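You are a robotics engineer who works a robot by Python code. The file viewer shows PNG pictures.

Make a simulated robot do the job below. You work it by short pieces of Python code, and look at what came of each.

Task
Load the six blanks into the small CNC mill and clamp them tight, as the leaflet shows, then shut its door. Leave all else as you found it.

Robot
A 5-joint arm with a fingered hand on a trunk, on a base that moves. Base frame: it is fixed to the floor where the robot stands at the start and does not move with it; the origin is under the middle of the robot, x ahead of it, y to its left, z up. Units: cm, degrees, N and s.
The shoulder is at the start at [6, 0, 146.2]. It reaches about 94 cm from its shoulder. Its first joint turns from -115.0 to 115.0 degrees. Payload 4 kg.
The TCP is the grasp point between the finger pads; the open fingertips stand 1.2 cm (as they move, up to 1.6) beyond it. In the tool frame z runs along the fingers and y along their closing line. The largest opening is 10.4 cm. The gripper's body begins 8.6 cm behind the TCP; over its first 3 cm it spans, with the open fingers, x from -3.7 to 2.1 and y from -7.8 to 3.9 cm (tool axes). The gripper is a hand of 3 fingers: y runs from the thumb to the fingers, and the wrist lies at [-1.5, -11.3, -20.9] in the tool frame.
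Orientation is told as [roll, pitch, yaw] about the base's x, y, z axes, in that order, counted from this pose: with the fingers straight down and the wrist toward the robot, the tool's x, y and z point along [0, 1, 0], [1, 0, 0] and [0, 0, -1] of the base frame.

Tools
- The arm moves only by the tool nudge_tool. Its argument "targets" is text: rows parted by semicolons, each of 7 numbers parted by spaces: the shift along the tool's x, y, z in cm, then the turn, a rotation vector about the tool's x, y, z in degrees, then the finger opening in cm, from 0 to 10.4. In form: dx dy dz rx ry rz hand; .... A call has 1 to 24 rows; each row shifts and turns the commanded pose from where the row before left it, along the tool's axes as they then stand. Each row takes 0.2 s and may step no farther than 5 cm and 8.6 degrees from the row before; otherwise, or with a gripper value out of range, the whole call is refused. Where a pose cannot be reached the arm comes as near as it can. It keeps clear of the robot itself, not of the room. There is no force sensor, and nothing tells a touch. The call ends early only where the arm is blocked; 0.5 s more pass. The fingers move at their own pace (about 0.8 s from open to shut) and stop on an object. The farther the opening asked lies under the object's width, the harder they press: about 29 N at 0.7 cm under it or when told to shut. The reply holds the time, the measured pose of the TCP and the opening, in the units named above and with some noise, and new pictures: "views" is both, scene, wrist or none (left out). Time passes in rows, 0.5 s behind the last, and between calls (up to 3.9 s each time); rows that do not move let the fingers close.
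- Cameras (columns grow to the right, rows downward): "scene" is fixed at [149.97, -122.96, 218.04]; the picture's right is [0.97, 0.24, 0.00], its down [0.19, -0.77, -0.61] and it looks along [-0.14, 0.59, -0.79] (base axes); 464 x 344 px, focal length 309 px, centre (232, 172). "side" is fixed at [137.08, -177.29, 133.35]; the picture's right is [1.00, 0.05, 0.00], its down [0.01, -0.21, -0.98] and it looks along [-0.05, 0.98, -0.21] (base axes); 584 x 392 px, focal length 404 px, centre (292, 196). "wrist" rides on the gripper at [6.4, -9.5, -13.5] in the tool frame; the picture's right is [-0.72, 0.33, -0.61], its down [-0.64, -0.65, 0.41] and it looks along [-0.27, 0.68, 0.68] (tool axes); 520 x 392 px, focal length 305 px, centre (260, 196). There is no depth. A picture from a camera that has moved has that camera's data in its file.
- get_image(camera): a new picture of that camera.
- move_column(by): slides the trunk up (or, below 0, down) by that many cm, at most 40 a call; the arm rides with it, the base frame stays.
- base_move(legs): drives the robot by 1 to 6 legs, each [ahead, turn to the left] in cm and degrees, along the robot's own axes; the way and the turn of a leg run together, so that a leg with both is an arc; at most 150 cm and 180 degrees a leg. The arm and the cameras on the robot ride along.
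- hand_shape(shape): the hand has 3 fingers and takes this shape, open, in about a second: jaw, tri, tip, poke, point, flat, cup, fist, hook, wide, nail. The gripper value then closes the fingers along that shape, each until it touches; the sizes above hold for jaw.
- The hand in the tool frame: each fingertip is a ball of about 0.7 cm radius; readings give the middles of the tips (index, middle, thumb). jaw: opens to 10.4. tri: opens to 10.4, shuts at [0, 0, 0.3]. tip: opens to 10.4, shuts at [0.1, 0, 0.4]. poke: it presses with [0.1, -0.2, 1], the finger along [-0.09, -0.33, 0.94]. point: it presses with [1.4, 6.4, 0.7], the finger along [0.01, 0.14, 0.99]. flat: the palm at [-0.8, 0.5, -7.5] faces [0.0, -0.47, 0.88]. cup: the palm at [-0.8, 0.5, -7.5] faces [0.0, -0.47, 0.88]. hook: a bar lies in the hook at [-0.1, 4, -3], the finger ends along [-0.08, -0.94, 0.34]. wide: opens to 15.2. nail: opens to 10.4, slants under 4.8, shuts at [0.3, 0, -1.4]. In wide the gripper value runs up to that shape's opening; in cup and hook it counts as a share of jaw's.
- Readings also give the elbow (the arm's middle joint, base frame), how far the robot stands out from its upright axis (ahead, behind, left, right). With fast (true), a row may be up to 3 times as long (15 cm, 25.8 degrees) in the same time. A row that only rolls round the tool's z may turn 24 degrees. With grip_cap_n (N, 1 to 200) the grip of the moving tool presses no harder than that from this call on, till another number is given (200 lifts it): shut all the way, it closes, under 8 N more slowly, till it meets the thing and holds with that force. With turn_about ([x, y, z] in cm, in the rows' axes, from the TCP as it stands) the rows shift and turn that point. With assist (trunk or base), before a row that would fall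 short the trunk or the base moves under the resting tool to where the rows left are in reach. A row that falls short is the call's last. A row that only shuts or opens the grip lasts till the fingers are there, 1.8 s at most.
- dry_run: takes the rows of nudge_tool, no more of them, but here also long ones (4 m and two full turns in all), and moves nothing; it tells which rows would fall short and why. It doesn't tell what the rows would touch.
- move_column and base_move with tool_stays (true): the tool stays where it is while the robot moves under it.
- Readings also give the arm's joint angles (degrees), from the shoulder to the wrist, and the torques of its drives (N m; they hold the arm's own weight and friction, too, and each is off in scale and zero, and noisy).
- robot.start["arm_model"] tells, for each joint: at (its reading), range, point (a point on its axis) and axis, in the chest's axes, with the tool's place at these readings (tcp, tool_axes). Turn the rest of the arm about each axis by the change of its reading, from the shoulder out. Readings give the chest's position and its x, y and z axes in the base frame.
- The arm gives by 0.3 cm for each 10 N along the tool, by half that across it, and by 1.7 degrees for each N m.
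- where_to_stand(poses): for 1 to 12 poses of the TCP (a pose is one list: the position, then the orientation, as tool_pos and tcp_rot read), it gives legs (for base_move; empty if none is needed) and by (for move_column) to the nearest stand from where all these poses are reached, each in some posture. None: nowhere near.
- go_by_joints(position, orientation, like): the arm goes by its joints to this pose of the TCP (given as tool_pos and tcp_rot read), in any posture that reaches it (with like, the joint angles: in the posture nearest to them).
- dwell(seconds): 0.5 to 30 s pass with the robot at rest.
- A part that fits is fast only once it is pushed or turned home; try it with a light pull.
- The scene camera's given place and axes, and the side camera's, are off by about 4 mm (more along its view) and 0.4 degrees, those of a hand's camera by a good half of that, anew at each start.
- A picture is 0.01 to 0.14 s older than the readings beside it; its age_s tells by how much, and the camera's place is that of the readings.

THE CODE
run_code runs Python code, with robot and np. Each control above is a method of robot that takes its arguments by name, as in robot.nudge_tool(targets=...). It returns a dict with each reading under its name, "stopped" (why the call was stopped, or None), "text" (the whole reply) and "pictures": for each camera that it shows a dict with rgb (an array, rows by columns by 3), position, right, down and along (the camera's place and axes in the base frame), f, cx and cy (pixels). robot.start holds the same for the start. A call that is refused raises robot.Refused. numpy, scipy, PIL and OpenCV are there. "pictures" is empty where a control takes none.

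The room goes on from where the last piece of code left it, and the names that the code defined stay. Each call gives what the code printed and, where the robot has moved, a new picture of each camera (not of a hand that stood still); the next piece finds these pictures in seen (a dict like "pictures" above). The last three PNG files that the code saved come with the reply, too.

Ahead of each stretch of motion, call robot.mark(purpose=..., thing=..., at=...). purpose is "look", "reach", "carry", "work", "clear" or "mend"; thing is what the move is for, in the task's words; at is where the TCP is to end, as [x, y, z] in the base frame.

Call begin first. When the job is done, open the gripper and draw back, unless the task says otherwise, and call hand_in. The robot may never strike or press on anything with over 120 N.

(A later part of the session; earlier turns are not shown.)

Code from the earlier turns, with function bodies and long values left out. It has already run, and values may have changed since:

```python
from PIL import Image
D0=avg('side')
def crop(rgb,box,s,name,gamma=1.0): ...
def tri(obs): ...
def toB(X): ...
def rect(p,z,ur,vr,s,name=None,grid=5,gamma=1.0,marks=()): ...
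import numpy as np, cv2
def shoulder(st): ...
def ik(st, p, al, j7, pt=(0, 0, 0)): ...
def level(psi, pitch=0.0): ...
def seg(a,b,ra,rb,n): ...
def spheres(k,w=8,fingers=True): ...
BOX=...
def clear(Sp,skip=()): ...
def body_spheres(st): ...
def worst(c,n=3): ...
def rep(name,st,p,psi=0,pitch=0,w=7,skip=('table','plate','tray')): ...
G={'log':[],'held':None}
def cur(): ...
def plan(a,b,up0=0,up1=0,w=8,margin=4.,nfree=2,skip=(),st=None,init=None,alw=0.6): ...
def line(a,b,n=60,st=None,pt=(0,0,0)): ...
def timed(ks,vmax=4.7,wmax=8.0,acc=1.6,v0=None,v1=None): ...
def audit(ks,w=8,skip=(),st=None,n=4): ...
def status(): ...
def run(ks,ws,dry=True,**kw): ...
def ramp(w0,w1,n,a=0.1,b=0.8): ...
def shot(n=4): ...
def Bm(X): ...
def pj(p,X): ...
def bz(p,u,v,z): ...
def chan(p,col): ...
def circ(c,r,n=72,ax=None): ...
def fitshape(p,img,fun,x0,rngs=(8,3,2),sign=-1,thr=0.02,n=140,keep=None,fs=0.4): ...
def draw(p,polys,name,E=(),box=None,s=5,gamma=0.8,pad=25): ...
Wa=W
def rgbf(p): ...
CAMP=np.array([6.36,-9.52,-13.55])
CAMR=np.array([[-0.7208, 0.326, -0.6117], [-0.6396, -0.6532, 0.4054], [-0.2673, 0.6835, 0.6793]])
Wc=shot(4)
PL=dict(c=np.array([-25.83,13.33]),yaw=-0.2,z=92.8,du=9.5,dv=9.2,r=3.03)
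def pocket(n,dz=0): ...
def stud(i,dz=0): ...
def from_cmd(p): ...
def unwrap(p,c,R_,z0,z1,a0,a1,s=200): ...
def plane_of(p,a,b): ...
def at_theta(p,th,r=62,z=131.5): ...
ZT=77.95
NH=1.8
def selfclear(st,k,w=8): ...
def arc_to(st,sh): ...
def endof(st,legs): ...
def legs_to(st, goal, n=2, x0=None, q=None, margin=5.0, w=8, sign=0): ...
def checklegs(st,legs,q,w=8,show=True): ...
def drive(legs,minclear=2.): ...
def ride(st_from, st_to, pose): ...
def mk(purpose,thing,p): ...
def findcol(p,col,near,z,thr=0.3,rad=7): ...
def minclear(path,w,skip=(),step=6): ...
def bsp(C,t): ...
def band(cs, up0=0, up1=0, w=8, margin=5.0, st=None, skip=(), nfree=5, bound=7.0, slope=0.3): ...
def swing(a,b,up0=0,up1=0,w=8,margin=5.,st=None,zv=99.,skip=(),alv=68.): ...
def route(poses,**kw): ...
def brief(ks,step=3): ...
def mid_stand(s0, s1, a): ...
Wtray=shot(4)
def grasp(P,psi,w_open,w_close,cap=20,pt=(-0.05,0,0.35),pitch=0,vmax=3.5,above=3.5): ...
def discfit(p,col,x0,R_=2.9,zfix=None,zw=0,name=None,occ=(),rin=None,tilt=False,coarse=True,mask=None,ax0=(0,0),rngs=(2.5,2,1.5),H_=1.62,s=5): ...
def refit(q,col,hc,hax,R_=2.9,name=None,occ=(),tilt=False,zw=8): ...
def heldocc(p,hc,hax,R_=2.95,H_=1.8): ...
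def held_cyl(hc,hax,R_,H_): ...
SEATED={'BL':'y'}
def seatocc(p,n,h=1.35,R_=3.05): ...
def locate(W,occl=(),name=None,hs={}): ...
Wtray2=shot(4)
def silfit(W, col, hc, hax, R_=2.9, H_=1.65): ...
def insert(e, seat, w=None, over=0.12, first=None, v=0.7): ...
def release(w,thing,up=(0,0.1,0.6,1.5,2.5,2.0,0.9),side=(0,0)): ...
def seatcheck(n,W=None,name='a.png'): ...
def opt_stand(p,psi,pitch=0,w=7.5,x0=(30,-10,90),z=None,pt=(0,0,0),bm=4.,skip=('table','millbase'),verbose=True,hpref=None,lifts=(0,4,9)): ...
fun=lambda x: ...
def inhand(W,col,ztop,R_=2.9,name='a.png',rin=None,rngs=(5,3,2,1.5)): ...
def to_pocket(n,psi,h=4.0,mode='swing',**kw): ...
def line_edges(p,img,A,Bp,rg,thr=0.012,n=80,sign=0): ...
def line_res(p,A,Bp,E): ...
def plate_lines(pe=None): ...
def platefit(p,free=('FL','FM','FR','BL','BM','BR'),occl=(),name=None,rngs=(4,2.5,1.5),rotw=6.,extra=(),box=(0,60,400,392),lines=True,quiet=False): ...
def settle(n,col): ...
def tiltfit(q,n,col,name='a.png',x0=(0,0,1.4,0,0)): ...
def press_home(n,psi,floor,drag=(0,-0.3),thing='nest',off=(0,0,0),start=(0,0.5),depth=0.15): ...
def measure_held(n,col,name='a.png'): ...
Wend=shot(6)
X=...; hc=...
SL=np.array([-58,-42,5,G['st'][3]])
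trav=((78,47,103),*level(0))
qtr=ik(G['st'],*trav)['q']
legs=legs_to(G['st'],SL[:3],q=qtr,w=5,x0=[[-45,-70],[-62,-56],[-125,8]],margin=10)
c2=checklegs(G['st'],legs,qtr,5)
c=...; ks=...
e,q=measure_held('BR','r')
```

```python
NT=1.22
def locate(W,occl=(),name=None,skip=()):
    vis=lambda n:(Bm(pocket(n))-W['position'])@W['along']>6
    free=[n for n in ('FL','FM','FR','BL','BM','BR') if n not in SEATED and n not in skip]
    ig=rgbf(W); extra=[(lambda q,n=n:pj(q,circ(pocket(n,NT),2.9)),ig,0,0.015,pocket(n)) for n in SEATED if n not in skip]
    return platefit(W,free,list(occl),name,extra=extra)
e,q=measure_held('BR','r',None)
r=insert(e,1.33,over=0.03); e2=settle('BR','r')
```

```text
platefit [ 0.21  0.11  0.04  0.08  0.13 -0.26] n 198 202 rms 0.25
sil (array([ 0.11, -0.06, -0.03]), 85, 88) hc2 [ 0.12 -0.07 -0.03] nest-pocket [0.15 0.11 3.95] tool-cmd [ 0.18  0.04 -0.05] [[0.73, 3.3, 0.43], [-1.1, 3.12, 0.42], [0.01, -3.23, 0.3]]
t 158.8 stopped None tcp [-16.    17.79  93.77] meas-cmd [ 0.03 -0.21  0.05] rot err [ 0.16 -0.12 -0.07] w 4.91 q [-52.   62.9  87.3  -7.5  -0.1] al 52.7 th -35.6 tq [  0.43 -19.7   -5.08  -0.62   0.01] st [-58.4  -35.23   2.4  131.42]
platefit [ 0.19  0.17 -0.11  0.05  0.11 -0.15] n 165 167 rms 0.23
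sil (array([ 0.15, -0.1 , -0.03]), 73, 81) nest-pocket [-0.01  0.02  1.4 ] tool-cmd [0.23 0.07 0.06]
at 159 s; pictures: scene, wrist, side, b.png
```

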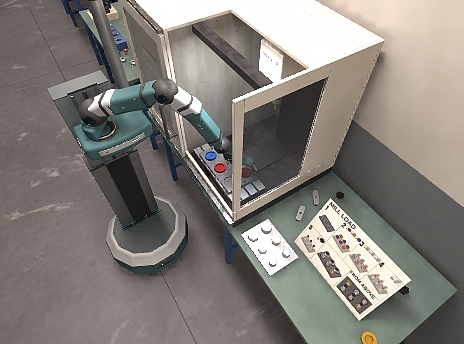

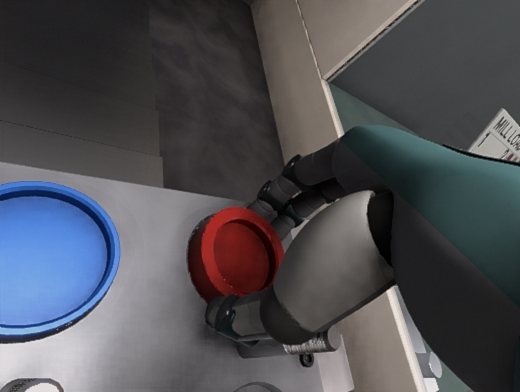

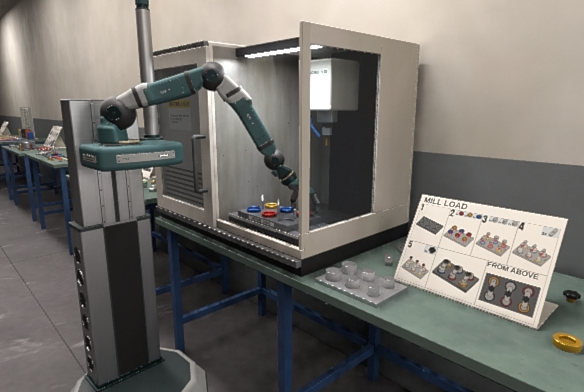

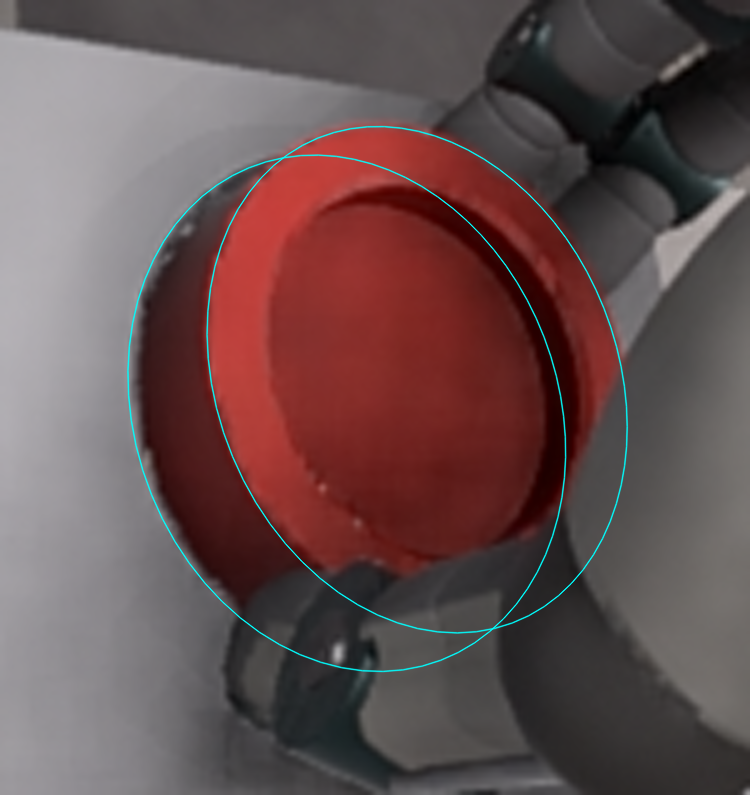

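```python
r=release(6.1,'red nest',up=(0,0,0.15,0.6,1.5,2.3,1.8,0.7))
def seatcheck(n,W=None,name='a.png'):
    W=shot(4) if W is None else W
    q=locate(W,[seatocc(W,n)],skip=(n,)); c=pocket(n)
    draw(q,[pj(q,circ(c,PL['r'])),pj(q,circ(c+[0,0,NT],2.9))],name,s=5); return q
q=seatcheck('BR')
SY=np.array([41,-40,28,G['st'][3]]); rep('y2',SY,(71.7,18.8,79.7),-5)
hov=((68,3,97),*level(-5)); trav=ride(SY,G['st'],hov); qtr=ik(G['st'],*trav)['q']; print(trav,qtr)
legs=legs_to(G['st'],SY[:3],q=qtr,x0=[[25,-20],[45,10],[30,35]],margin=10); c2=checklegs(G['st'],legs,qtr)
ks=timed(route([cur(),((-16,8,104),*level(0)),trav],up0=2,w=7,nfree=2)); c=audit(ks,7); brief(ks)
```

```text
t 161.4 stopped None tcp [-15.77  18.01 100.64] meas-cmd [ 0.26  0.   -0.13] rot err [ 0.08 -0.06 -0.07] w 5.95 q [-51.9  53.8  91.3  -2.2  -0.2] al 52.9 th -35.7 tq [  0.63 -20.5   -6.35  -0.62  -0.01] st [-58.39 -35.23   2.4  131.43]
platefit [ 0.18  0.19  0.05  0.05  0.08 -0.11] n 165 173 rms 0.24
y2 th -26.2 q [-36.  82.  78. -17.   6.] D 58.7 True [('leg2', 4.6, 44), ('leaf', 6.2, 54), ('foot', 6.5, 54)] self 14.5
(array([-15.46,  -8.12,  97.  ]), np.float64(52.835981508752745), np.float64(6.265124038904646)) [-31.26  45.23 128.86 -31.26   6.27]
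legs [[17.7, -52.9], [31.5, 52.1], [58.6, 26.4]] end [ 41.   -40.    27.99 131.43] shoulder [ 46.3  -37.18 131.43] body (5.2, 'handle', [-50.0, -37.0, -24.0, 131.0]) arm (7.9, 'millbase', 34, [-58.0, -35.0, 2.0, 131.0])
rows 9 ok True lim 18.1 Dmax 53.1 self 12.0 [('stud3', (2.7, 0, 54)), ('rwall', (5.0, 3, 49)), ('plate', (6.6, 5, 34)), ('stud2', (6.8, 0, 54))]
[[-16, 17, 102, 53, -51], [-13, 6, 102, 52, -42], [-15, -6, 98, 53, -33]]
at 161 s; pictures: scene, wrist, side, a.png
```

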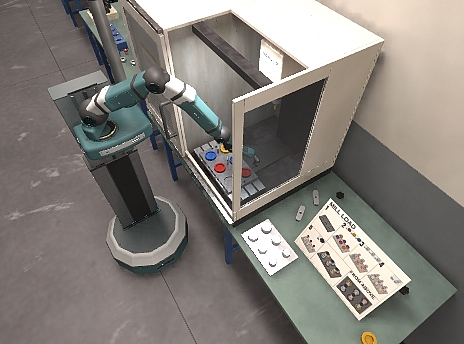

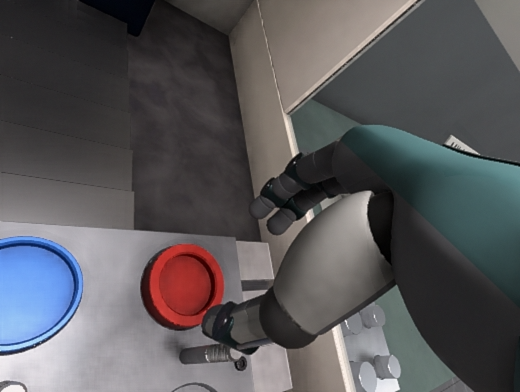

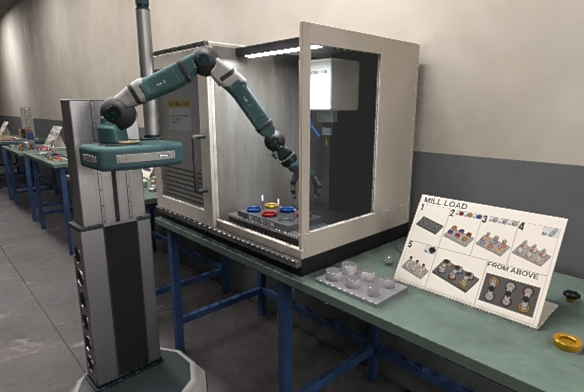

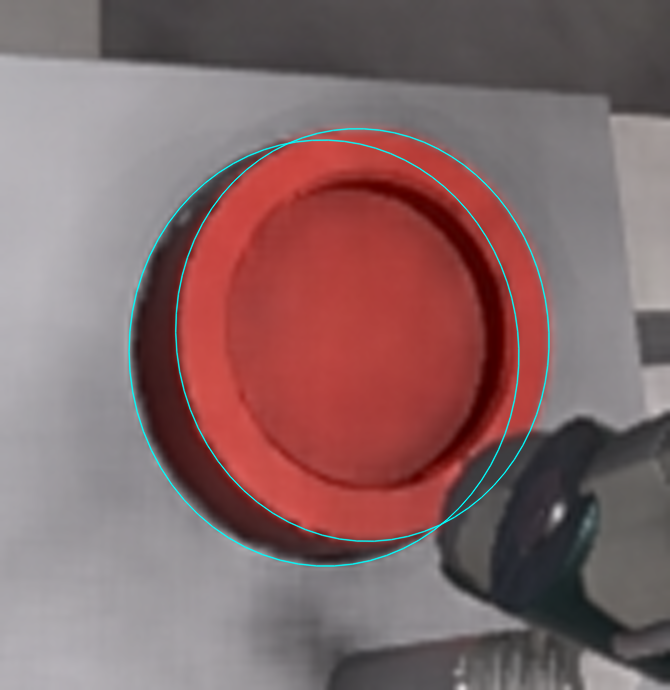

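```python
SEATED['BR']='r'
legs=legs_to(G['st'],SY[:3],q=qtr,x0=[[22,-17],[40,5],[40,38]],margin=6.5); c2=checklegs(G['st'],legs,qtr)
if c2>5.5:
    mk('reach','yellow nest',(71.7,18.8,79.7))
    run(ks,ramp(6.1,7.4,len(ks),0.4,0.9)); drive(legs); W=shot(4)
    q=from_cmd(W); X=findcol(q,'y',(71.7,18.8),79); X=discfit(q,'y',[X[0],X[1],ZT+NH],zw=60)
    ks=timed(plan(cur(),((X[0],X[1],85.5),*level(-5)),up1=6,w=7.4,nfree=0)); c=audit(ks,7.4)
    if c>3:
        r=run(ks,7.4); W=shot(4); q=from_cmd(W); X=discfit(q,'y',[X[0],X[1],ZT+NH],zw=60)
        r=grasp([X[0],X[1],ZT+1.42],-5,7.4,4.6); print(r['fingertips'])
        Wgr=shot(5); hc,hax=inhand(Wgr,'y',ZT+NH,rin=1.8); G['held']=held_cyl(hc,hax,2.9,1.8); s0=silfit(Wgr,'y',hc,hax); print(s0)
```

```text
legs [[22.6, -14.8], [47.9, 5.1], [30.8, 35.3]] end [ 41.   -40.    27.99 131.43] shoulder [ 46.3  -37.18 131.43] body (6.3, 'handle', [-44.0, -36.0, -7.0, 131.0]) arm (6.5, 'rwall', 39, [-55.0, -35.0, -0.0, 131.0])
t 163.6 stopped None tcp [-15.3   -7.96  96.94] meas-cmd [ 0.16  0.15 -0.06] rot err [-0.16 -0.09  0.24] w 7.37 q [-31.5  45.4 128.4 -30.9   5.8] al 52.9 th -56.1 tq [  1.01 -16.32  -3.06  -0.69  -0.01] st [-58.38 -35.23   2.4  131.44]
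legs [[22.6, -14.8], [47.9, 5.1], [30.8, 35.3]] end [ 41.   -40.    27.99 131.44] shoulder [ 46.3  -37.18 131.44] body (6.3, 'handle', [-44.0, -36.0, -7.0, 131.0]) arm (6.3, 'rwall', 39, [-54.0, -35.0, -1.0, 131.0])
t 169.8 stopped None tcp [69.58  2.12 96.99] meas-cmd [0. 0. 0.] rot err [0. 0. 0.] w 7.37 q [-31.4  45.4 128.4 -31.    5.7] al 52.8 th -31.7 tq [  0.58 -16.6   -2.74  -0.62  -0.01] st [ 41.83 -40.45  26.9  131.5 ]
disc [71.58 18.41 79.75] tilt [-0. -0.] n 160 160 rms 0.23
rows 8 ok True lim 21.0 Dmax 55.7 self 12.6 [('table', (6.4, 7, 44)), ('leaf', (7.8, 7, 34)), ('foot', (9.4, 7, 54)), ('leg2', (10.4, 7, 44))]
t 171.7 stopped None tcp [71.55 18.21 85.34] meas-cmd [-0.03 -0.19 -0.16] rot err [-0.12 -0.02  0.05] w 7.37 q [-37.7  72.9  86.1 -16.1   6.2] al 52.9 th -25.3 tq [  0.52 -21.28  -4.75  -0.84   0.03] st [ 41.81 -40.44  26.95 131.46]
disc [71.68 18.41 79.75] tilt [-0. -0.] n 124 125 rms 0.30
rows 4 ok True lim 62.2 Dmax 58.5 self 14.0 [('leg2', (4.6, 3, 44)), ('leaf', (6.6, 3, 54)), ('foot', (6.9, 3, 54)), ('fin1', (10.1, 3, 31))]
t 174.1 stopped None tcp [71.81 18.41 79.54] meas-cmd [ 0.15 -0.01 -0.18] rot err [-0.13 -0.02  0.15] w 4.95 q [-37.6  82.1  77.9 -17.2   6.1] al 52.8 th -25.4 tq [  0.78 -21.55  -4.96  -0.77   0.01] st [ 41.79 -40.44  26.97 131.45]
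[[0.72, 3.51, 0.38], [-1.14, 3.32, 0.37], [-0.01, -3.19, 0.29]]
disc [71.66 18.55 79.76] tilt [-0. -0.] n 92 92 rms 0.36
in tool [ 0.07  0.11 -0.03] axis [ 0.07 -0.   -1.  ]
(array([ 0.06,  0.13, -0.03]), 87, 87)
at 174 s; pictures: scene, wrist, side, a.png
```

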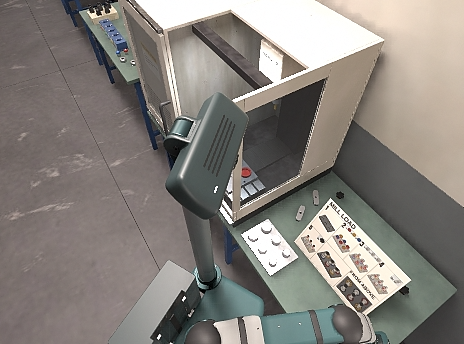

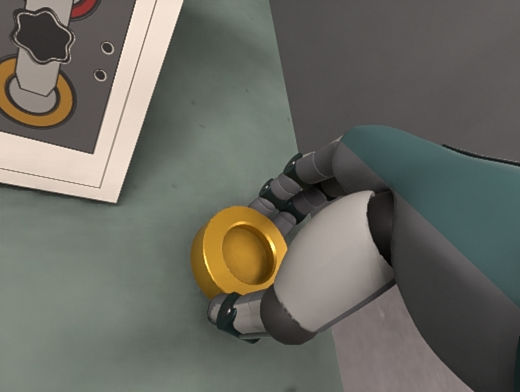

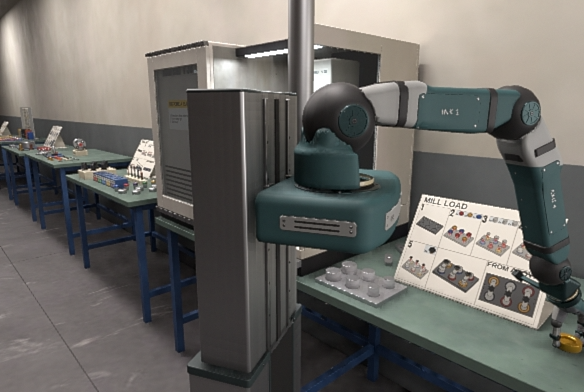

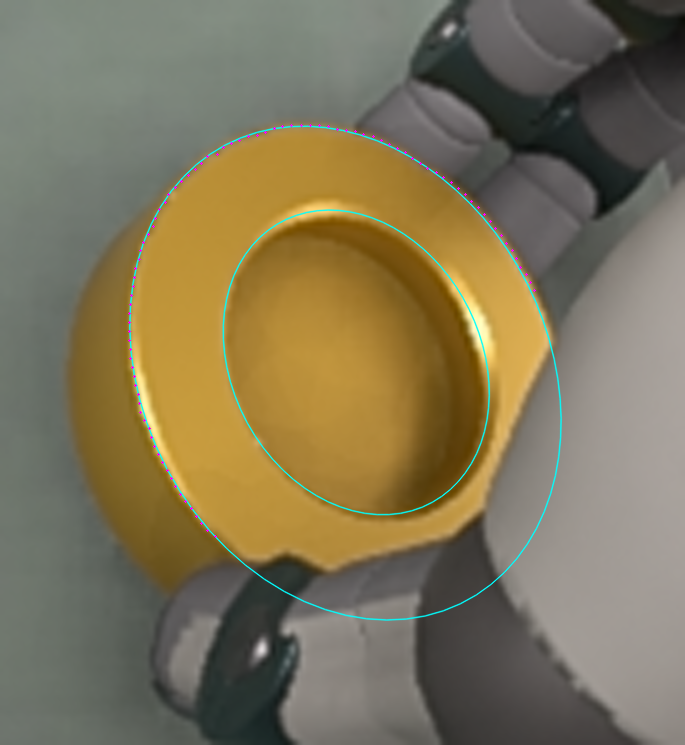

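```python
mk('carry','yellow nest',pocket('FR',1.3))
SL=np.array([-62,-42,3,G['st'][3]]); rep('FR',SL,pocket('FR',1.4),-5,w=5.9)
trav=((72,0,102),*level(-5)); qtr=ik(G['st'],*trav)['q']; print(qtr)
ks=timed(plan(cur(),trav,up0=12,w=5,nfree=0)); c=audit(ks,5,skip=('table',))
legs=legs_to(G['st'],SL[:3],q=qtr,w=5,x0=[[-30,-33],[-75,9]],margin=9); c2=checklegs(G['st'],legs,qtr,5)
if c>3 and c2>7:
    run(ks,4.6); drive(legs)
    G['alj']=level(-5); tgt=ik(G['st'],pocket('FR',7.0),*level(-5),pt=hc)
    path=plan(cur(),(tgt['p'],*level(-5)),up1=7,w=5,nfree=0); path+=line((tgt['p'],*level(-5)),(tgt['p']-[0,0,3],*level(-5)),20)[1:]
    ks=timed(path,v1=0.7,acc=1.4); c=audit(ks,5); brief(ks,2)
    if c>0.8:
        run(ks,4.6); e,q=measure_held('FR','y')
```

```text
FR th -40.1 q [-47.  63.  88.  -8.   6.] D 55.3 True [('stud3', 1.1, 41), ('millbase', 4.3, 44), ('rwall', 7.9, 49)] self 16.3
[-27.25  35.76 132.74 -25.67   6.27]
rows 10 ok True lim 14.3 Dmax 57.7 self 13.5 [('foot', (4.2, 0, 68)), ('leaf', (4.4, 0, 68)), ('leg2', (5.3, 0, 71)), ('fin1', (10.6, 0, 31))]
legs [[-45.7, -38.5], [-59.6, 14.6]] end [-62.   -42.     2.99 131.45] shoulder [-56.01 -41.69 131.45] body (12.5, 'leg1', [-20.0, -44.0, -7.0, 131.0]) arm (15.1, 'rwall', 39, [-55.0, -42.0, 1.0, 131.0])
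t 176.5 stopped None tcp [ 71.98   0.   101.97] meas-cmd [-0.02  0.   -0.03] rot err [ 0.31 -0.11  0.18] w 4.99 q [-27.4  35.8 132.9 -26.1   6.4] al 52.6 th -35.6 tq [  0.53 -15.35  -3.74  -0.85  -0.02] st [ 41.78 -40.44  26.98 131.44]
legs [[-45.7, -38.5], [-59.6, 14.6]] end [-62.   -42.02   3.   131.44] shoulder [-56.01 -41.7  131.44] body (12.5, 'leg1', [-20.0, -44.0, -7.0, 131.0]) arm (15.2, 'rwall', 39, [-52.0, -42.0, 1.0, 131.0])
t 182.3 stopped None tcp [-17.78 -17.87 101.89] meas-cmd [0. 0. 0.] rot err [0. 0. 0.] w 4.99 q [-27.4  35.7 132.9 -26.    6.4] al 52.6 th -58.5 tq [  0.14 -15.62  -3.66  -0.8    0.11] st [-61.22 -43.81   4.1  131.44]
rows 11 ok True lim 16.3 Dmax 55.3 self 13.9 [('stud3', (1.0, 10, 37)), ('plate', (2.1, 10, 65)), ('millbase', (6.2, 10, 65)), ('rwall', (7.2, 4, 49))]
[[-17, -17, 102, 53, -29], [-16, -11, 103, 53, -34], [-15, -2, 104, 53, -40], [-16, 6, 103, 53, -45], [-16, 8, 98, 53, -47], [-16, 8, 96, 53, -47]]
t 185.0 stopped None tcp [-16.02   8.54  96.5 ] meas-cmd [0.07 0.05 0.12] rot err [ 0.23 -0.19 -0.09] w 4.99 q [-46.9  59.7  88.2  -5.3   6.2] al 52.6 th -39.0 tq [  0.66 -22.16  -5.93  -1.     0.03] st [-61.25 -43.82   4.1  131.44]
platefit [ 0.08  0.14  0.13 -0.03  0.07 -0.12] n 365 373 rms 0.28
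sil (array([ 0.09,  0.01, -0.03]), 86, 88) hc2 [ 0.09  0.   -0.03] nest-pocket [ 0.06 -0.01  4.24] tool-cmd [0.15 0.05 0.24] [[0.58, 3.41, 0.43], [-1.04, 3.31, 0.41], [-0.05, -3.3, 0.31]]
at 185 s; pictures: scene, wrist, side, a.png, b.png
```

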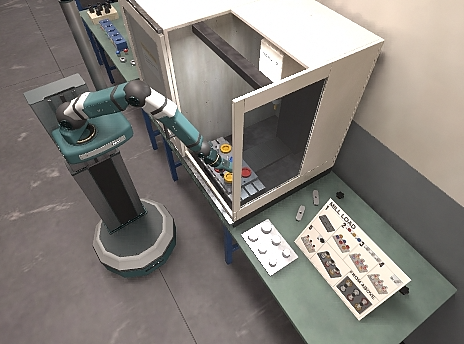

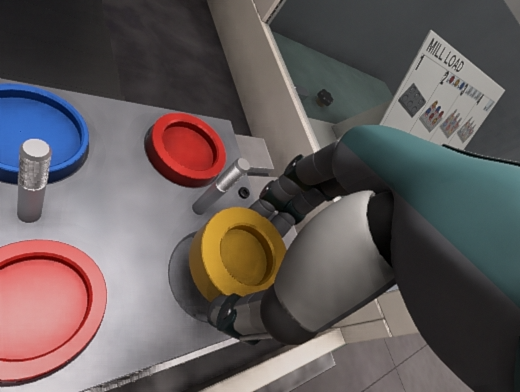

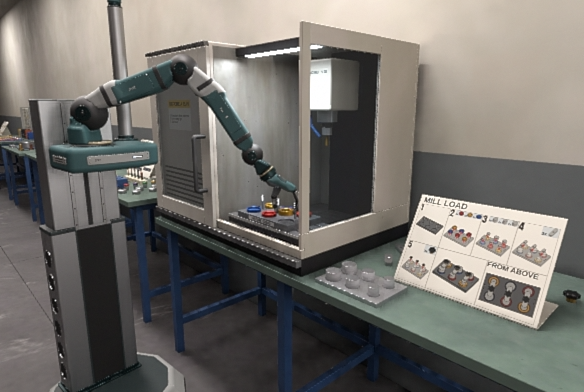

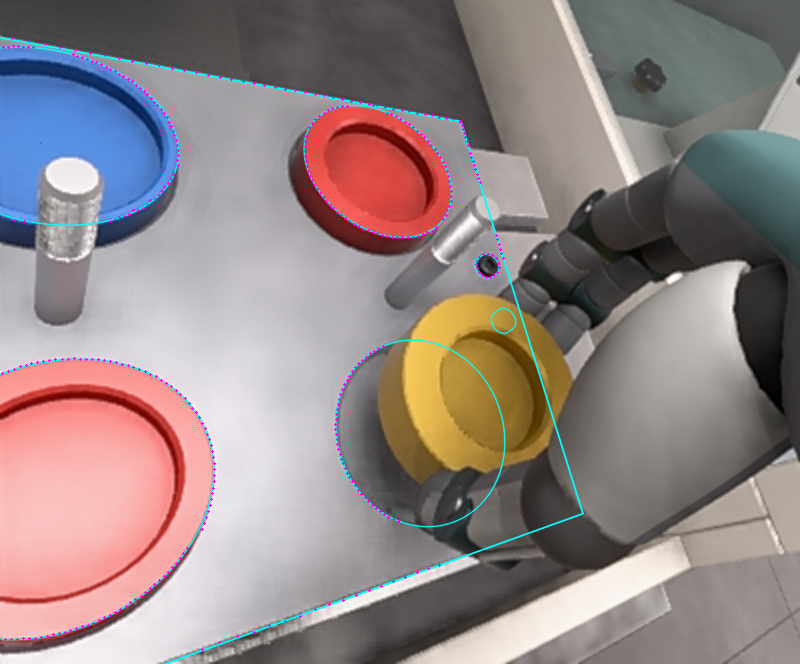

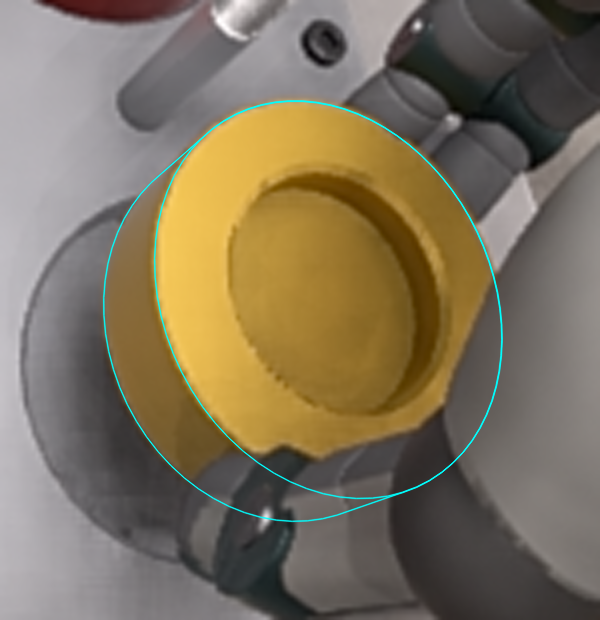

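```python
r=insert(e,1.36,over=0.03); e2=settle('FR','y')
```

```text
t 186.3 stopped None tcp [-16.1   8.5  93.8] meas-cmd [ 0.04 -0.    0.33] rot err [ 0.3  -0.26 -0.02] w 4.99 q [-47.   63.6  86.1  -7.2   6.3] al 52.5 th -38.9 tq [  1.13 -20.24  -5.53  -0.56  -0.01] st [-61.26 -43.83   4.1  131.45]
platefit [ 0.11  0.21 -0.04 -0.09  0.11 -0.15] n 317 332 rms 0.35
sil (array([ 0.13, -0.02, -0.03]), 59, 88) nest-pocket [-0.09  0.05  1.44] tool-cmd [0.12 0.09 0.34]
at 186 s; pictures: scene, wrist, side, b.png
```

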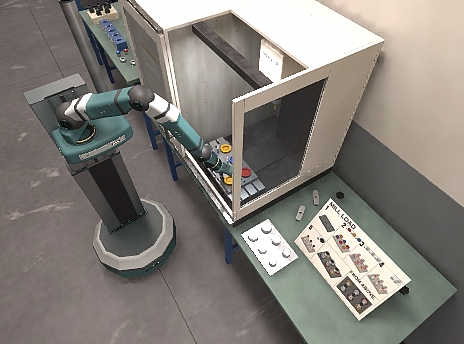

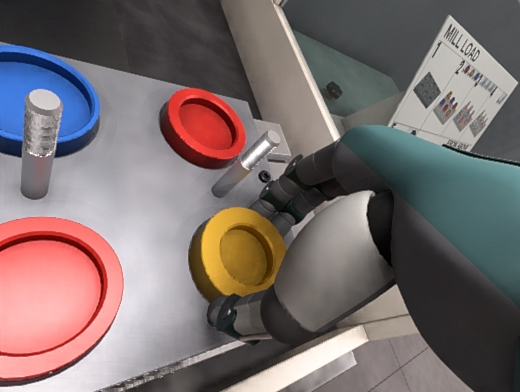

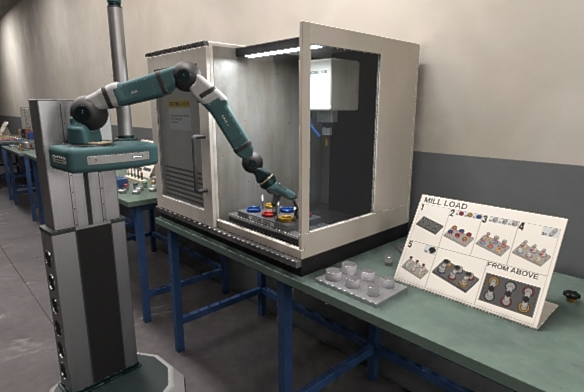

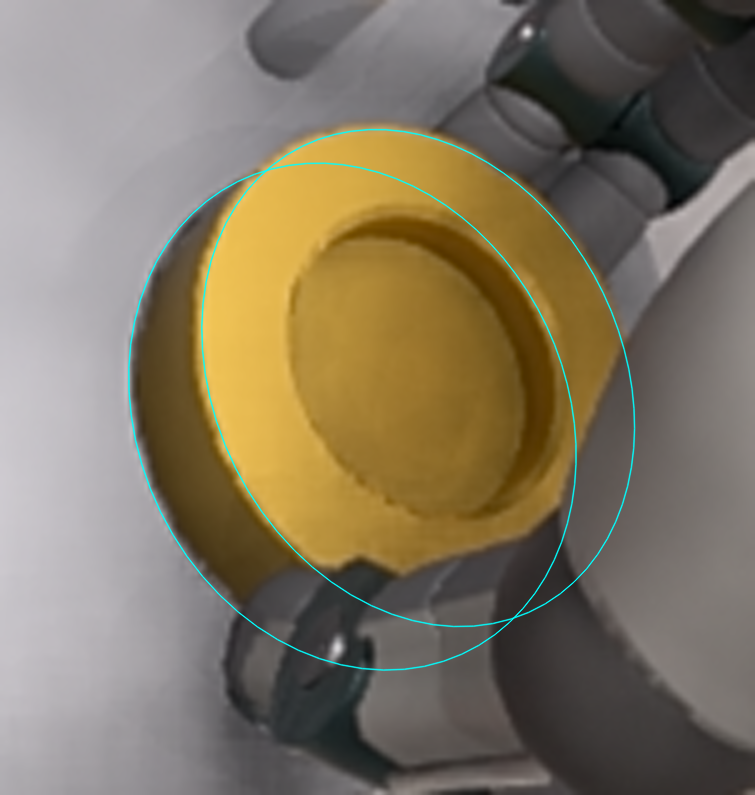

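```python
r=release(6.1,'yellow nest',up=(0,0,0.15,0.6,1.5,2.3,1.8,0.7))
q=seatcheck('FR'); SEATED['FR']='y'
a=rect(Wtray,82.3,(3,33),(-3,20),20,None,5); b=rect(Wtray2,82.3,(3,33),(-3,20),20,None,5)
Image.fromarray(np.hstack([a,b])).save('b.png')
for n,pa,pb in (('tray FR corner',(370/2,660/2),(188,287)),('tray BR corner',(477/2,347/2),(240,166))):
    X,er=tri([(Wtray,*pa),(Wtray2,*pb)]); print(n,toB(X),er)
crop(D0['rgb'],(310,255,415,312),10,'c.png',0.8)
```

```text
t 189.6 stopped None tcp [-16.29   8.57 100.61] meas-cmd [-0.14  0.07  0.09] rot err [ 0.37 -0.05 -0.02] w 6.19 q [-47.1  54.2  90.8  -2.4   6.4] al 52.6 th -38.8 tq [  0.45 -20.47  -6.73  -0.75   0.04] st [-61.27 -43.83   4.1  131.45]
platefit [ 0.11  0.08  0.07  0.    0.12 -0.17] n 380 389 rms 0.25
tray FR corner [29.26  0.53 80.47] [0.02, 0.02]
tray BR corner [30.25 17.31 78.96] [0.03, 0.03]
at 190 s; pictures: scene, wrist, side, a.png, b.png, c.png
```

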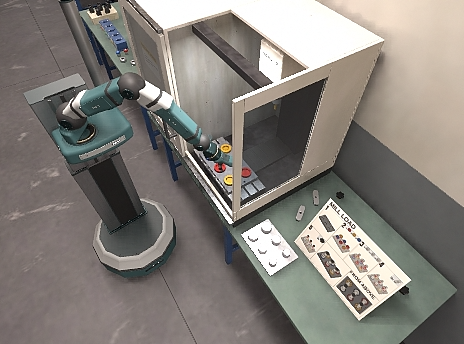

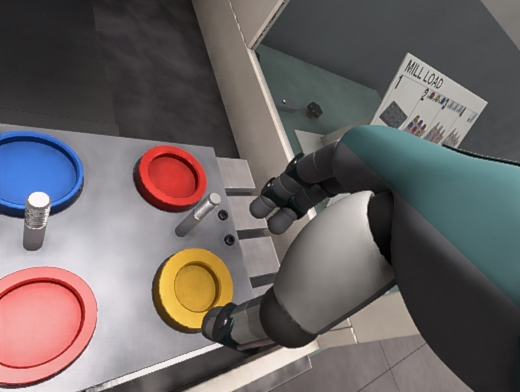

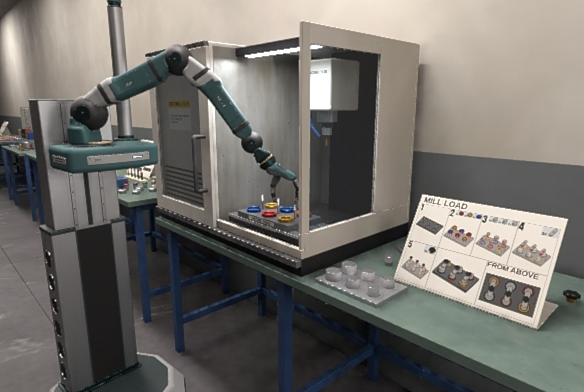

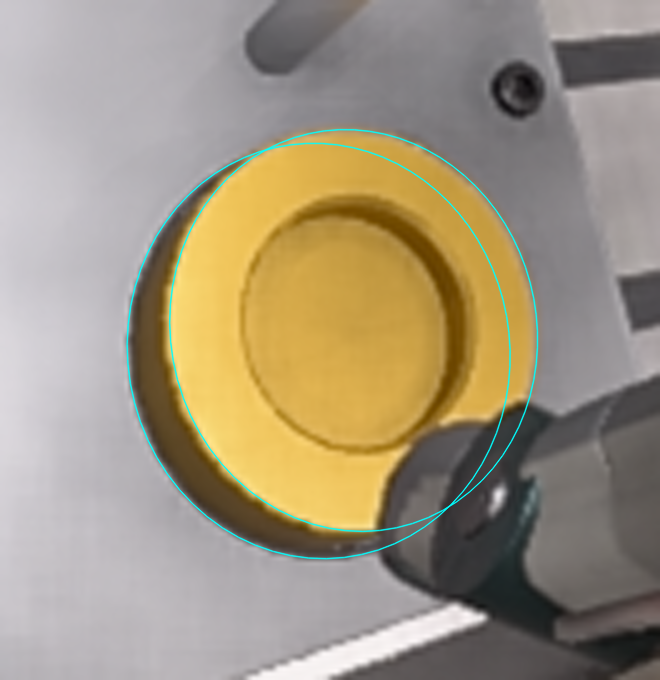

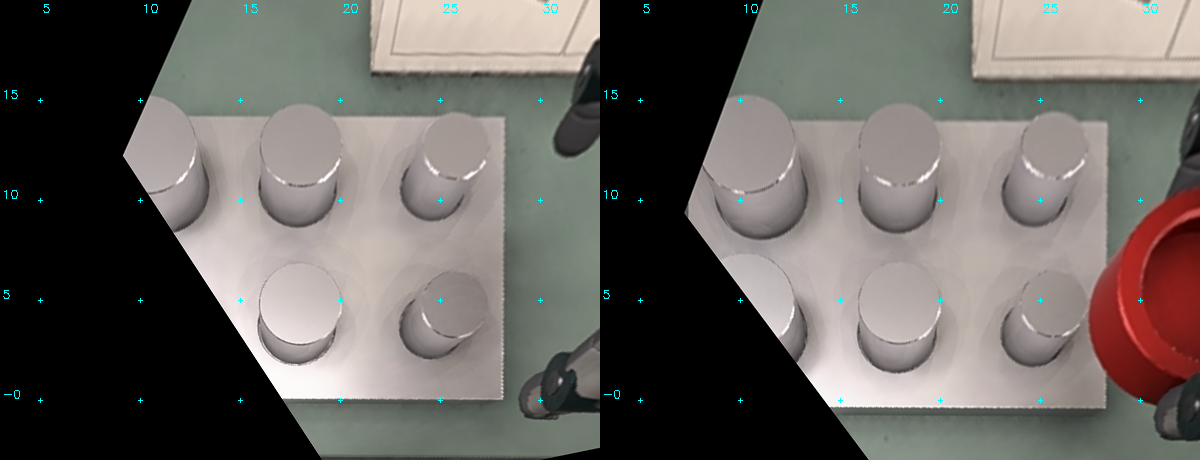

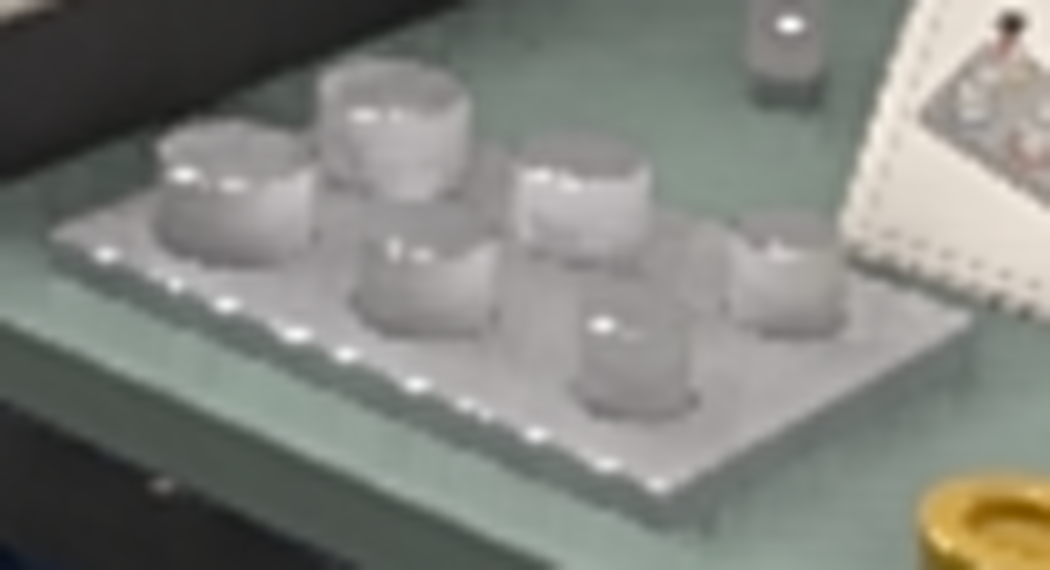

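```python
def cfit(p,c,z,r0,rngs=(5,3,1.5),thr=0.008,keep=None,sign=0):
    fun=lambda x:pj(p,circ([x[0],x[1],z],x[2])); img=rgbf(p) if sign==0 else chan(p,'g')
    x,E,qf=fitshape(p,img,fun,[*c,r0],rngs,sign,thr,keep=keep); return x,qf,fun(x),E
for z in (82.0,82.3,82.6):
    print(z)
    for nm,Wx,lst in (('t1',Wtray,[(18,12.7,2),(25.8,12.8,1.6),(18,4.8,2),(25.8,4.8,1.6)]),('t2',Wtray2,[(18,12.7,2),(25.7,12.8,1.6),(18,4.8,2),(10.3,12.7,2.4)]),('a',Wa,[(25.8,12.8,1.6)]),('c',Wc,[(25.8,12.8,1.6)])):
        print(' ',nm,[(cfit(Wx,l[:2],z,l[2])[0].round(2).tolist()) for l in lst])
for z in (79.0,79.3,79.6):
    print(z,[bz(Wx,*px,z)[:2] for Wx,px in ((Wtray,(477/2,347/2)),(Wa,(174/2,263/2)),(Wc,(103,51)))],[bz(Wx,*px,z)[:2] for Wx,px in ((Wtray,(370/2,660/2)),(Wa,(119/2,696/2)))])
Wn=G['shots'][-1]
out=[]
for n,r0 in (('FR',1.8),('BR',2.2),('FM',2.2),('BM',2.6)):
    c=pocket(n); out.append(rect(q,PL['z']+NT,(c[0]-3.3,c[0]+3.3),(c[1]-3.3,c[1]+3.3),55,None,0,marks=[(c[0],c[1],r0)]))
Image.fromarray(np.hstack(out)).save('a.png'); print(toB(q['position']))
c=pocket('FR'); d=c-toB(q['position']); a=np.degrees(np.arctan2(d[1],d[0])); 
Image.fromarray(unwrap(q,c,1.66,c[2]-0.3,c[2]+1.8,a-40,a+40)).save('b.png')
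```

```text
82.0
  t1 [[18.05, 13.0, 2.12], [25.96, 12.98, 1.7], [18.02, 4.98, 2.05], [25.85, 4.93, 1.72]]
  t2 [[17.99, 13.07, 2.11], [25.81, 13.14, 1.64], [18.01, 5.09, 2.07], [10.24, 13.12, 2.48]]
  a [[25.88, 13.1, 1.69]]
  c [[25.74, 13.15, 1.73]]
82.3
  t1 [[18.03, 12.73, 2.09], [25.79, 12.7, 1.68], [18.0, 4.84, 2.01], [25.7, 4.79, 1.69]]
  t2 [[17.98, 12.76, 2.08], [25.68, 12.84, 1.62], [17.99, 4.89, 2.04], [10.34, 12.82, 2.44]]
  a [[25.89, 12.91, 1.67]]
  c [[25.79, 12.84, 1.68]]
82.6
  t1 [[18.01, 12.46, 2.05], [25.66, 12.44, 1.64], [17.97, 4.69, 1.98], [25.55, 4.65, 1.66]]
  t2 [[17.96, 12.46, 2.05], [25.56, 12.43, 1.68], [17.98, 4.7, 2.01], [10.43, 12.51, 2.4]]
  a [[25.91, 12.73, 1.64]]
  c [[25.83, 12.59, 1.59]]
79.0 [array([30.25, 17.31]), array([30.12, 17.41]), array([30.02, 17.62])] [array([30.15,  0.84]), array([30.01,  0.69])]
79.3 [array([30.06, 17.01]), array([30.08, 17.19]), array([29.98, 17.28])] [array([29.97,  0.78]), array([29.97,  0.68])]
79.6 [array([29.87, 16.72]), array([30.04, 16.98]), array([29.93, 16.94])] [array([29.78,  0.71]), array([29.93,  0.66])]
[-26.76   5.53 114.65]
at 190 s; pictures: a.png, b.png
```

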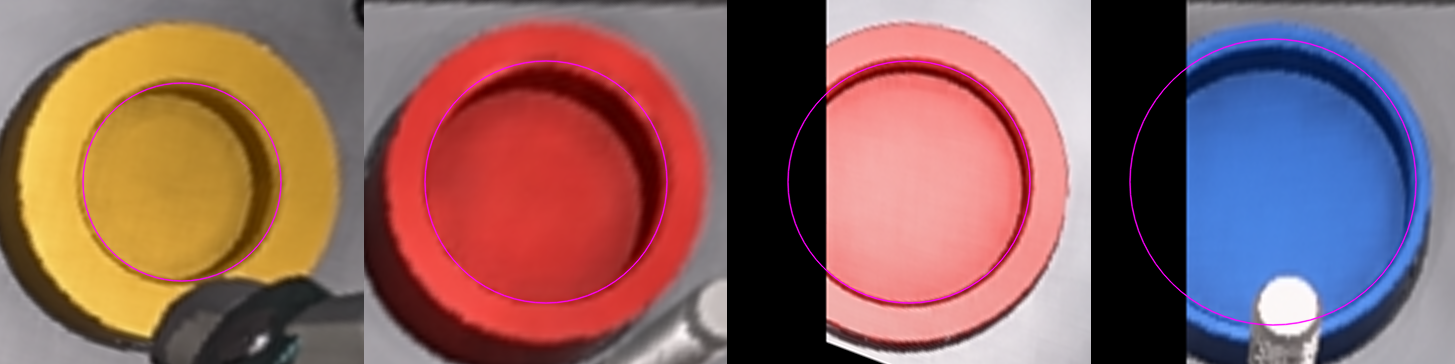

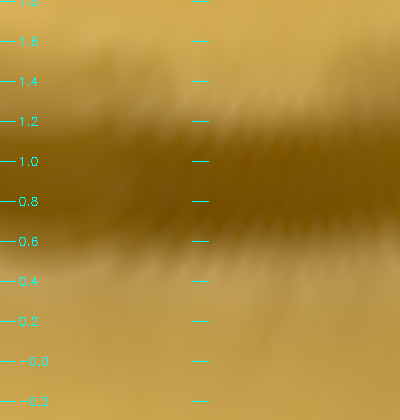

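```python
BZ=82.2; BH=3.6
TR={'S1':(25.8,4.85,1.7),'S2':(25.8,12.9,1.7),'M1':(18.0,4.9,2.1),'M2':(18.0,12.85,2.1),'L1':(10.3,4.9,2.5),'L2':(10.3,12.9,2.5)}
BOX['tray']=(6,30.2,0.5,17.3,78,82.3); BOX['rwall']=(-2.4,0.45,-0.1,65,78,158)
def rep2(st,b,n,psi=0):
    R_=TR[b][2]; w=2*R_-0.5+1.0
    k=ik(st,(*TR[b][:2],BZ-0.65),*level(psi)); k2=ik(st,pocket(n,0.62+BH-0.65),*level(psi))
    print(b,n,psi,'pick th %.0f'%(k['az']-90),worst(clear(spheres(k,w+0.6),('tray','table','millbase')),2),'self %.0f'%selfclear(st,k),'| place th %.0f J1 %.0f D %.0f'%(k2['az']-90,k2['q'][0],k2['D']),worst(clear(spheres(k2,w),('plate','millbase')),2))
z=G['st'][3]
S1_=np.array([-8.5,-47,32,z]); S2_=np.array([7,-47.5,44,z]); print(shoulder(S1_),shoulder(S2_))
for b,n in (('M1','BR'),('S1','FR'),('S2','BL')): rep2(S1_,b,n)
rep2(S1_,'S1','FR',10); rep2(S1_,'M2','FM',10)
for b,n in (('M2','FM'),('L1','FL'),('L2','BM'),('L2','FL'),('L1','BM'),('S1','FR')):
    for psi in (0,-8): rep2(S2_,b,n,psi)
```

```text
[ -3.41 -43.82 131.45] [ 11.32 -43.33 131.45]
M1 BR 0 pick th -25 [('rwall', 5.5, 31), ('plate', 11.0, 31)] self 14 | place th 10 J1 -68 D 54 [('stud3', 0.3, 57), ('rwall', 3.0, 15)]
S1 FR 0 pick th -32 [('leaf', 12.1, 36), ('rwall', 12.6, 31)] self 17 | place th 12 J1 -70 D 45 [('stud3', -0.3, 48), ('rwall', 5.1, 19)]
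S2 BL 0 pick th -29 [('leaf', 4.5, 34), ('foot', 5.2, 34)] self 17 | place th 26 J1 -84 D 60 [('stud1', 0.9, 57), ('stud2', 7.4, 57)]
S1 FR 10 pick th -32 [('leaf', 11.8, 36), ('rwall', 12.1, 31)] self 17 | place th 13 J1 -71 D 45 [('stud3', -0.1, 47), ('stud2', 5.3, 39)]
M2 FM 10 pick th -21 [('leaf', 5.0, 44), ('rwall', 5.5, 31)] self 14 | place th 22 J1 -80 D 48 [('stud2', -0.0, 47), ('stud1', 4.9, 39)]
M2 FM 0 pick th -8 [('leaf', 5.0, 44), ('foot', 5.5, 44)] self 13 | place th 34 J1 -80 D 54 [('stud2', -0.2, 47), ('stud1', 5.2, 39)]
M2 FM -8 pick th -9 [('leaf', 4.9, 44), ('foot', 5.5, 44)] self 13 | place th 34 J1 -80 D 54 [('stud2', -0.7, 47), ('stud1', 5.9, 39)]
L1 FL 0 pick th -1 [('rwall', 3.4, 31), ('plate', 9.3, 31)] self 9 | place th 41 J1 -87 D 60 [('stud1', 0.3, 47), ('lbody', 8.2, 39)]
L1 FL -8 pick th -1 [('rwall', 2.8, 31), ('plate', 9.0, 31)] self 9 | place th 40 J1 -86 D 60 [('stud1', -0.6, 47), ('stud2', 8.3, 22)]
L2 BM 0 pick th -1 [('rwall', 1.2, 31), ('plate', 6.1, 31)] self 12 | place th 30 J1 -76 D 62 [('stud2', 0.8, 57), ('rwall', 3.6, 13)]
L2 BM -8 pick th -1 [('rwall', 1.3, 31), ('plate', 6.4, 31)] self 12 | place th 29 J1 -75 D 62 [('stud2', 0.6, 56), ('rwall', 3.3, 13)]
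L2 FL 0 pick th -1 [('rwall', 1.2, 31), ('plate', 6.1, 31)] self 12 | place th 41 J1 -87 D 60 [('stud1', 0.3, 47), ('lbody', 8.2, 39)]
L2 FL -8 pick th -1 [('rwall', 1.3, 31), ('plate', 6.4, 31)] self 12 | place th 40 J1 -86 D 60 [('stud1', -0.6, 47), ('stud2', 8.3, 22)]
L1 BM 0 pick th -1 [('rwall', 3.4, 31), ('plate', 9.3, 31)] self 9 | place th 30 J1 -76 D 62 [('stud2', 0.8, 57), ('rwall', 3.6, 13)]
L1 BM -8 pick th -1 [('rwall', 2.8, 31), ('plate', 9.0, 31)] self 9 | place th 29 J1 -75 D 62 [('stud2', 0.6, 56), ('rwall', 3.3, 13)]
S1 FR 0 pick th -18 [('leaf', 11.9, 35), ('foot', 12.6, 36)] self 15 | place th 26 J1 -72 D 50 [('stud3', -0.3, 48), ('rwall', 1.7, 18)]
S1 FR -8 pick th -19 [('leaf', 12.0, 35), ('foot', 12.8, 35)] self 15 | place th 26 J1 -72 D 49 [('stud3', -0.5, 48), ('rwall', 1.3, 18)]
at 190 s; pictures: none, as the robot has not moved
```

```python
def toolray(u,v):
    d=CAMR[2]+CAMR[0]*(u-260)/304.7+CAMR[1]*(v-196)/304.7; return CAMP,d/np.linalg.norm(d)
for nm,px,xs in (('ring1',(267,186.8),(1.4,1.6)),('ring2',(293.8,163),(1.7,2.0)),('thumb ring',(150+315/4,150+640/4),(0.8,1.0))):
    o,d=toolray(*px); print(nm,[(o+d*(x-o[0])/d[0]).round(2).tolist() for x in xs])
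for i in range(3): s_=stud(i); BOX['stud%d'%(i+1)]=(s_[0]-.4,s_[0]+.4,s_[1]-.4,s_[1]+.4,PL['z'],98.7)
for psi in (15,20,25): rep2(S1_,'S1','FR',psi)
for psi in (10,15,20): rep2(S2_,'M2','FM',psi)
for psi in (5,10,15): rep2(S2_,'L1','FL',psi)
for psi in (-10,-5,5): rep2(S1_,'M1','BR',psi)
```

```text
ring1 [[1.4, 3.81, -1.31], [1.6, 3.27, -1.8]]
ring2 [[1.7, 3.73, -4.04], [2.0, 2.88, -4.65]]
thumb ring [[0.8, -4.31, -2.07], [1.0, -4.49, -2.48]]
S1 FR 15 pick th -31 [('leaf', 11.8, 37), ('rwall', 12.0, 31)] self 16 | place th 13 J1 -71 D 45 [('stud3', 0.1, 47), ('stud2', 5.0, 39)]
S1 FR 20 pick th -31 [('leaf', 11.7, 37), ('rwall', 11.9, 31)] self 16 | place th 14 J1 -72 D 44 [('stud3', 0.6, 47), ('stud2', 4.8, 39)]
S1 FR 25 pick th -30 [('leaf', 11.8, 37), ('rwall', 12.0, 31)] self 16 | place th 14 J1 -72 D 44 [('stud3', 0.9, 44), ('stud2', 4.7, 39)]
M2 FM 10 pick th -8 [('leaf', 5.1, 44), ('foot', 5.6, 44)] self 13 | place th 35 J1 -81 D 54 [('stud2', 0.9, 47), ('stud1', 4.9, 39)]
M2 FM 15 pick th -7 [('leaf', 5.3, 44), ('foot', 5.7, 44)] self 13 | place th 35 J1 -81 D 54 [('stud2', 1.2, 44), ('stud1', 4.9, 39)]
M2 FM 20 pick th -7 [('leaf', 5.5, 44), ('foot', 5.9, 44)] self 13 | place th 36 J1 -82 D 54 [('stud2', 1.5, 44), ('stud1', 5.1, 39)]
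L1 FL 5 pick th -0 [('rwall', 3.9, 31), ('plate', 9.7, 31)] self 9 | place th 41 J1 -87 D 60 [('stud1', 0.9, 47), ('lbody', 7.7, 39)]
L1 FL 10 pick th 0 [('rwall', 4.6, 31), ('plate', 10.3, 31)] self 9 | place th 41 J1 -87 D 60 [('stud1', 1.3, 44), ('lbody', 7.4, 39)]
L1 FL 15 pick th 1 [('rwall', 5.2, 43), ('plate', 9.6, 43)] self 9 | place th 42 J1 -88 D 60 [('stud1', 1.7, 44), ('lbody', 7.1, 39)]
M1 BR -10 pick th -26 [('rwall', 6.1, 31), ('plate', 11.4, 31)] self 14 | place th 9 J1 -67 D 53 [('stud3', 0.3, 57), ('rwall', 2.5, 15)]
M1 BR -5 pick th -26 [('rwall', 5.8, 31), ('plate', 11.2, 31)] self 14 | place th 10 J1 -68 D 54 [('stud3', 0.3, 57), ('rwall', 2.7, 15)]
M1 BR 5 pick th -25 [('rwall', 5.4, 31), ('plate', 10.9, 31)] self 14 | place th 10 J1 -68 D 54 [('stud3', 0.3, 57), ('rwall', 3.2, 15)]
at 190 s; pictures: none, as the robot has not moved
```

```python
def hand_spheres(w):
    y=w/2+0.7; yr=0.47*y+2.45
    return np.vstack([seg([0.6,y,0.35],[1.2,y*0.7+2,-4.2],.72,1.0,6),seg([1.2,y*0.7+2,-4.2],[1.2,3,-8.4],1.0,1.1,4),
      seg([-1.1,y,0.35],[-1.6,y*0.7+2,-4.2],.72,1.0,6),seg([-1.6,y*0.7+2,-4.2],[-1.7,3,-8.4],1.0,1.1,4),
      seg([0,-y,0.3],[0.1,-yr,-2],.72,.95,3),seg([0.15,-yr*0.75-0.8,-3],[0.3,-y*0.2-3.2,-5],.85,1.0,3),seg([0.3,-y*0.2-3.2,-5.5],[0,-3,-9],1.0,1.8,4)])
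SI=np.array([-39.5,-43.5,6,z]); print(shoulder(SI))
for psi in (-10,-15,-20): rep2(SI,'M1','BR',psi)
S2_=np.array([6,-47.5,44,z]); print(shoulder(S2_))
for b,n,ps in (('S1','FR',(12,18)),('S2','BL',(0,)),('M2','FM',(15,)),('L1','FL',(10,)),('L2','BM',(0,5,10))):
    for psi in ps: rep2(S2_,b,n,psi)
hov=((12,-6,92),*level(-15)); trav=ride(SI,G['st'],hov); qtr=ik(G['st'],*trav)['q']; print(trav,qtr)
legs=legs_to(G['st'],SI[:3],n=1,q=qtr); checklegs(G['st'],legs,qtr)
ks=timed(route([cur(),((-15,0,103),*level(-8)),trav],up0=2,w=6,nfree=2)); c=audit(ks,6); brief(ks,2)
```

```text
[-33.53 -42.87 131.45]
M1 BR -10 pick th -49 [('rwall', 4.8, 18), ('plate', 9.8, 31)] self 17 | place th -18 J1 -66 D 54 [('stud3', 0.5, 56), ('stud2', 6.7, 56)]
M1 BR -15 pick th -49 [('rwall', 5.1, 18), ('plate', 10.3, 31)] self 17 | place th -18 J1 -66 D 53 [('stud3', 0.7, 57), ('stud2', 6.5, 56)]
M1 BR -20 pick th -50 [('rwall', 5.3, 18), ('plate', 10.6, 31)] self 16 | place th -19 J1 -65 D 53 [('stud3', 0.8, 57), ('stud2', 6.3, 56)]
[ 10.32 -43.33 131.45]
S1 FR 12 pick th -18 [('leaf', 11.9, 36), ('foot', 12.6, 36)] self 15 | place th 26 J1 -72 D 49 [('stud3', 0.5, 47), ('rwall', 2.7, 18)]
S1 FR 18 pick th -18 [('leaf', 11.9, 36), ('foot', 12.6, 36)] self 14 | place th 27 J1 -73 D 49 [('stud3', 1.0, 45), ('rwall', 3.1, 18)]
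S2 BL 0 pick th -17 [('leaf', 4.4, 34), ('foot', 5.1, 34)] self 16 | place th 35 J1 -81 D 67 [('stud1', 1.2, 56), ('stud2', 6.3, 56)]
M2 FM 15 pick th -8 [('leaf', 5.3, 44), ('foot', 5.7, 44)] self 13 | place th 34 J1 -80 D 54 [('stud2', 1.2, 44), ('stud1', 4.9, 39)]
L1 FL 10 pick th -1 [('rwall', 4.4, 31), ('plate', 10.0, 31)] self 9 | place th 41 J1 -87 D 60 [('stud1', 1.3, 44), ('lbody', 7.4, 39)]
L2 BM 0 pick th -2 [('rwall', 1.0, 31), ('plate', 5.9, 31)] self 12 | place th 29 J1 -75 D 62 [('stud2', 0.7, 56), ('rwall', 3.9, 13)]
L2 BM 5 pick th -1 [('rwall', 1.0, 31), ('plate', 5.8, 31)] self 12 | place th 29 J1 -75 D 62 [('stud2', 1.0, 57), ('rwall', 4.2, 13)]
L2 BM 10 pick th -1 [('rwall', 1.2, 31), ('plate', 5.9, 31)] self 12 | place th 30 J1 -76 D 62 [('stud2', 1.1, 57), ('rwall', 4.4, 13)]
(array([-8.55, -8.06, 92.  ]), np.float64(51.46231788241333), np.float64(18.909359555888937)) [-30.49  60.85 100.9  -20.29  18.91]
legs [[21.7, -0.7]] end [-39.58 -42.4    3.41 131.45] shoulder [-33.59 -42.05 131.45] body (14.8, 'handle', [-61.0, -44.0, 4.0, 131.0]) arm (3.6, 'millbase', 34, [-59.0, -44.0, 4.0, 131.0])
rows 8 ok True lim 41.8 Dmax 53.6 self 16.4 [('stud3', (3.1, 0, 34)), ('millbase', (3.9, 7, 34)), ('rwall', (4.9, 5, 39)), ('plate', (5.6, 3, 34))]
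[[-16, 8, 102, 52, -47], [-14, 1, 100, 52, -41], [-12, -5, 96, 51, -35], [-9, -8, 93, 51, -31]]
at 190 s; pictures: none, as the robot has not moved
```

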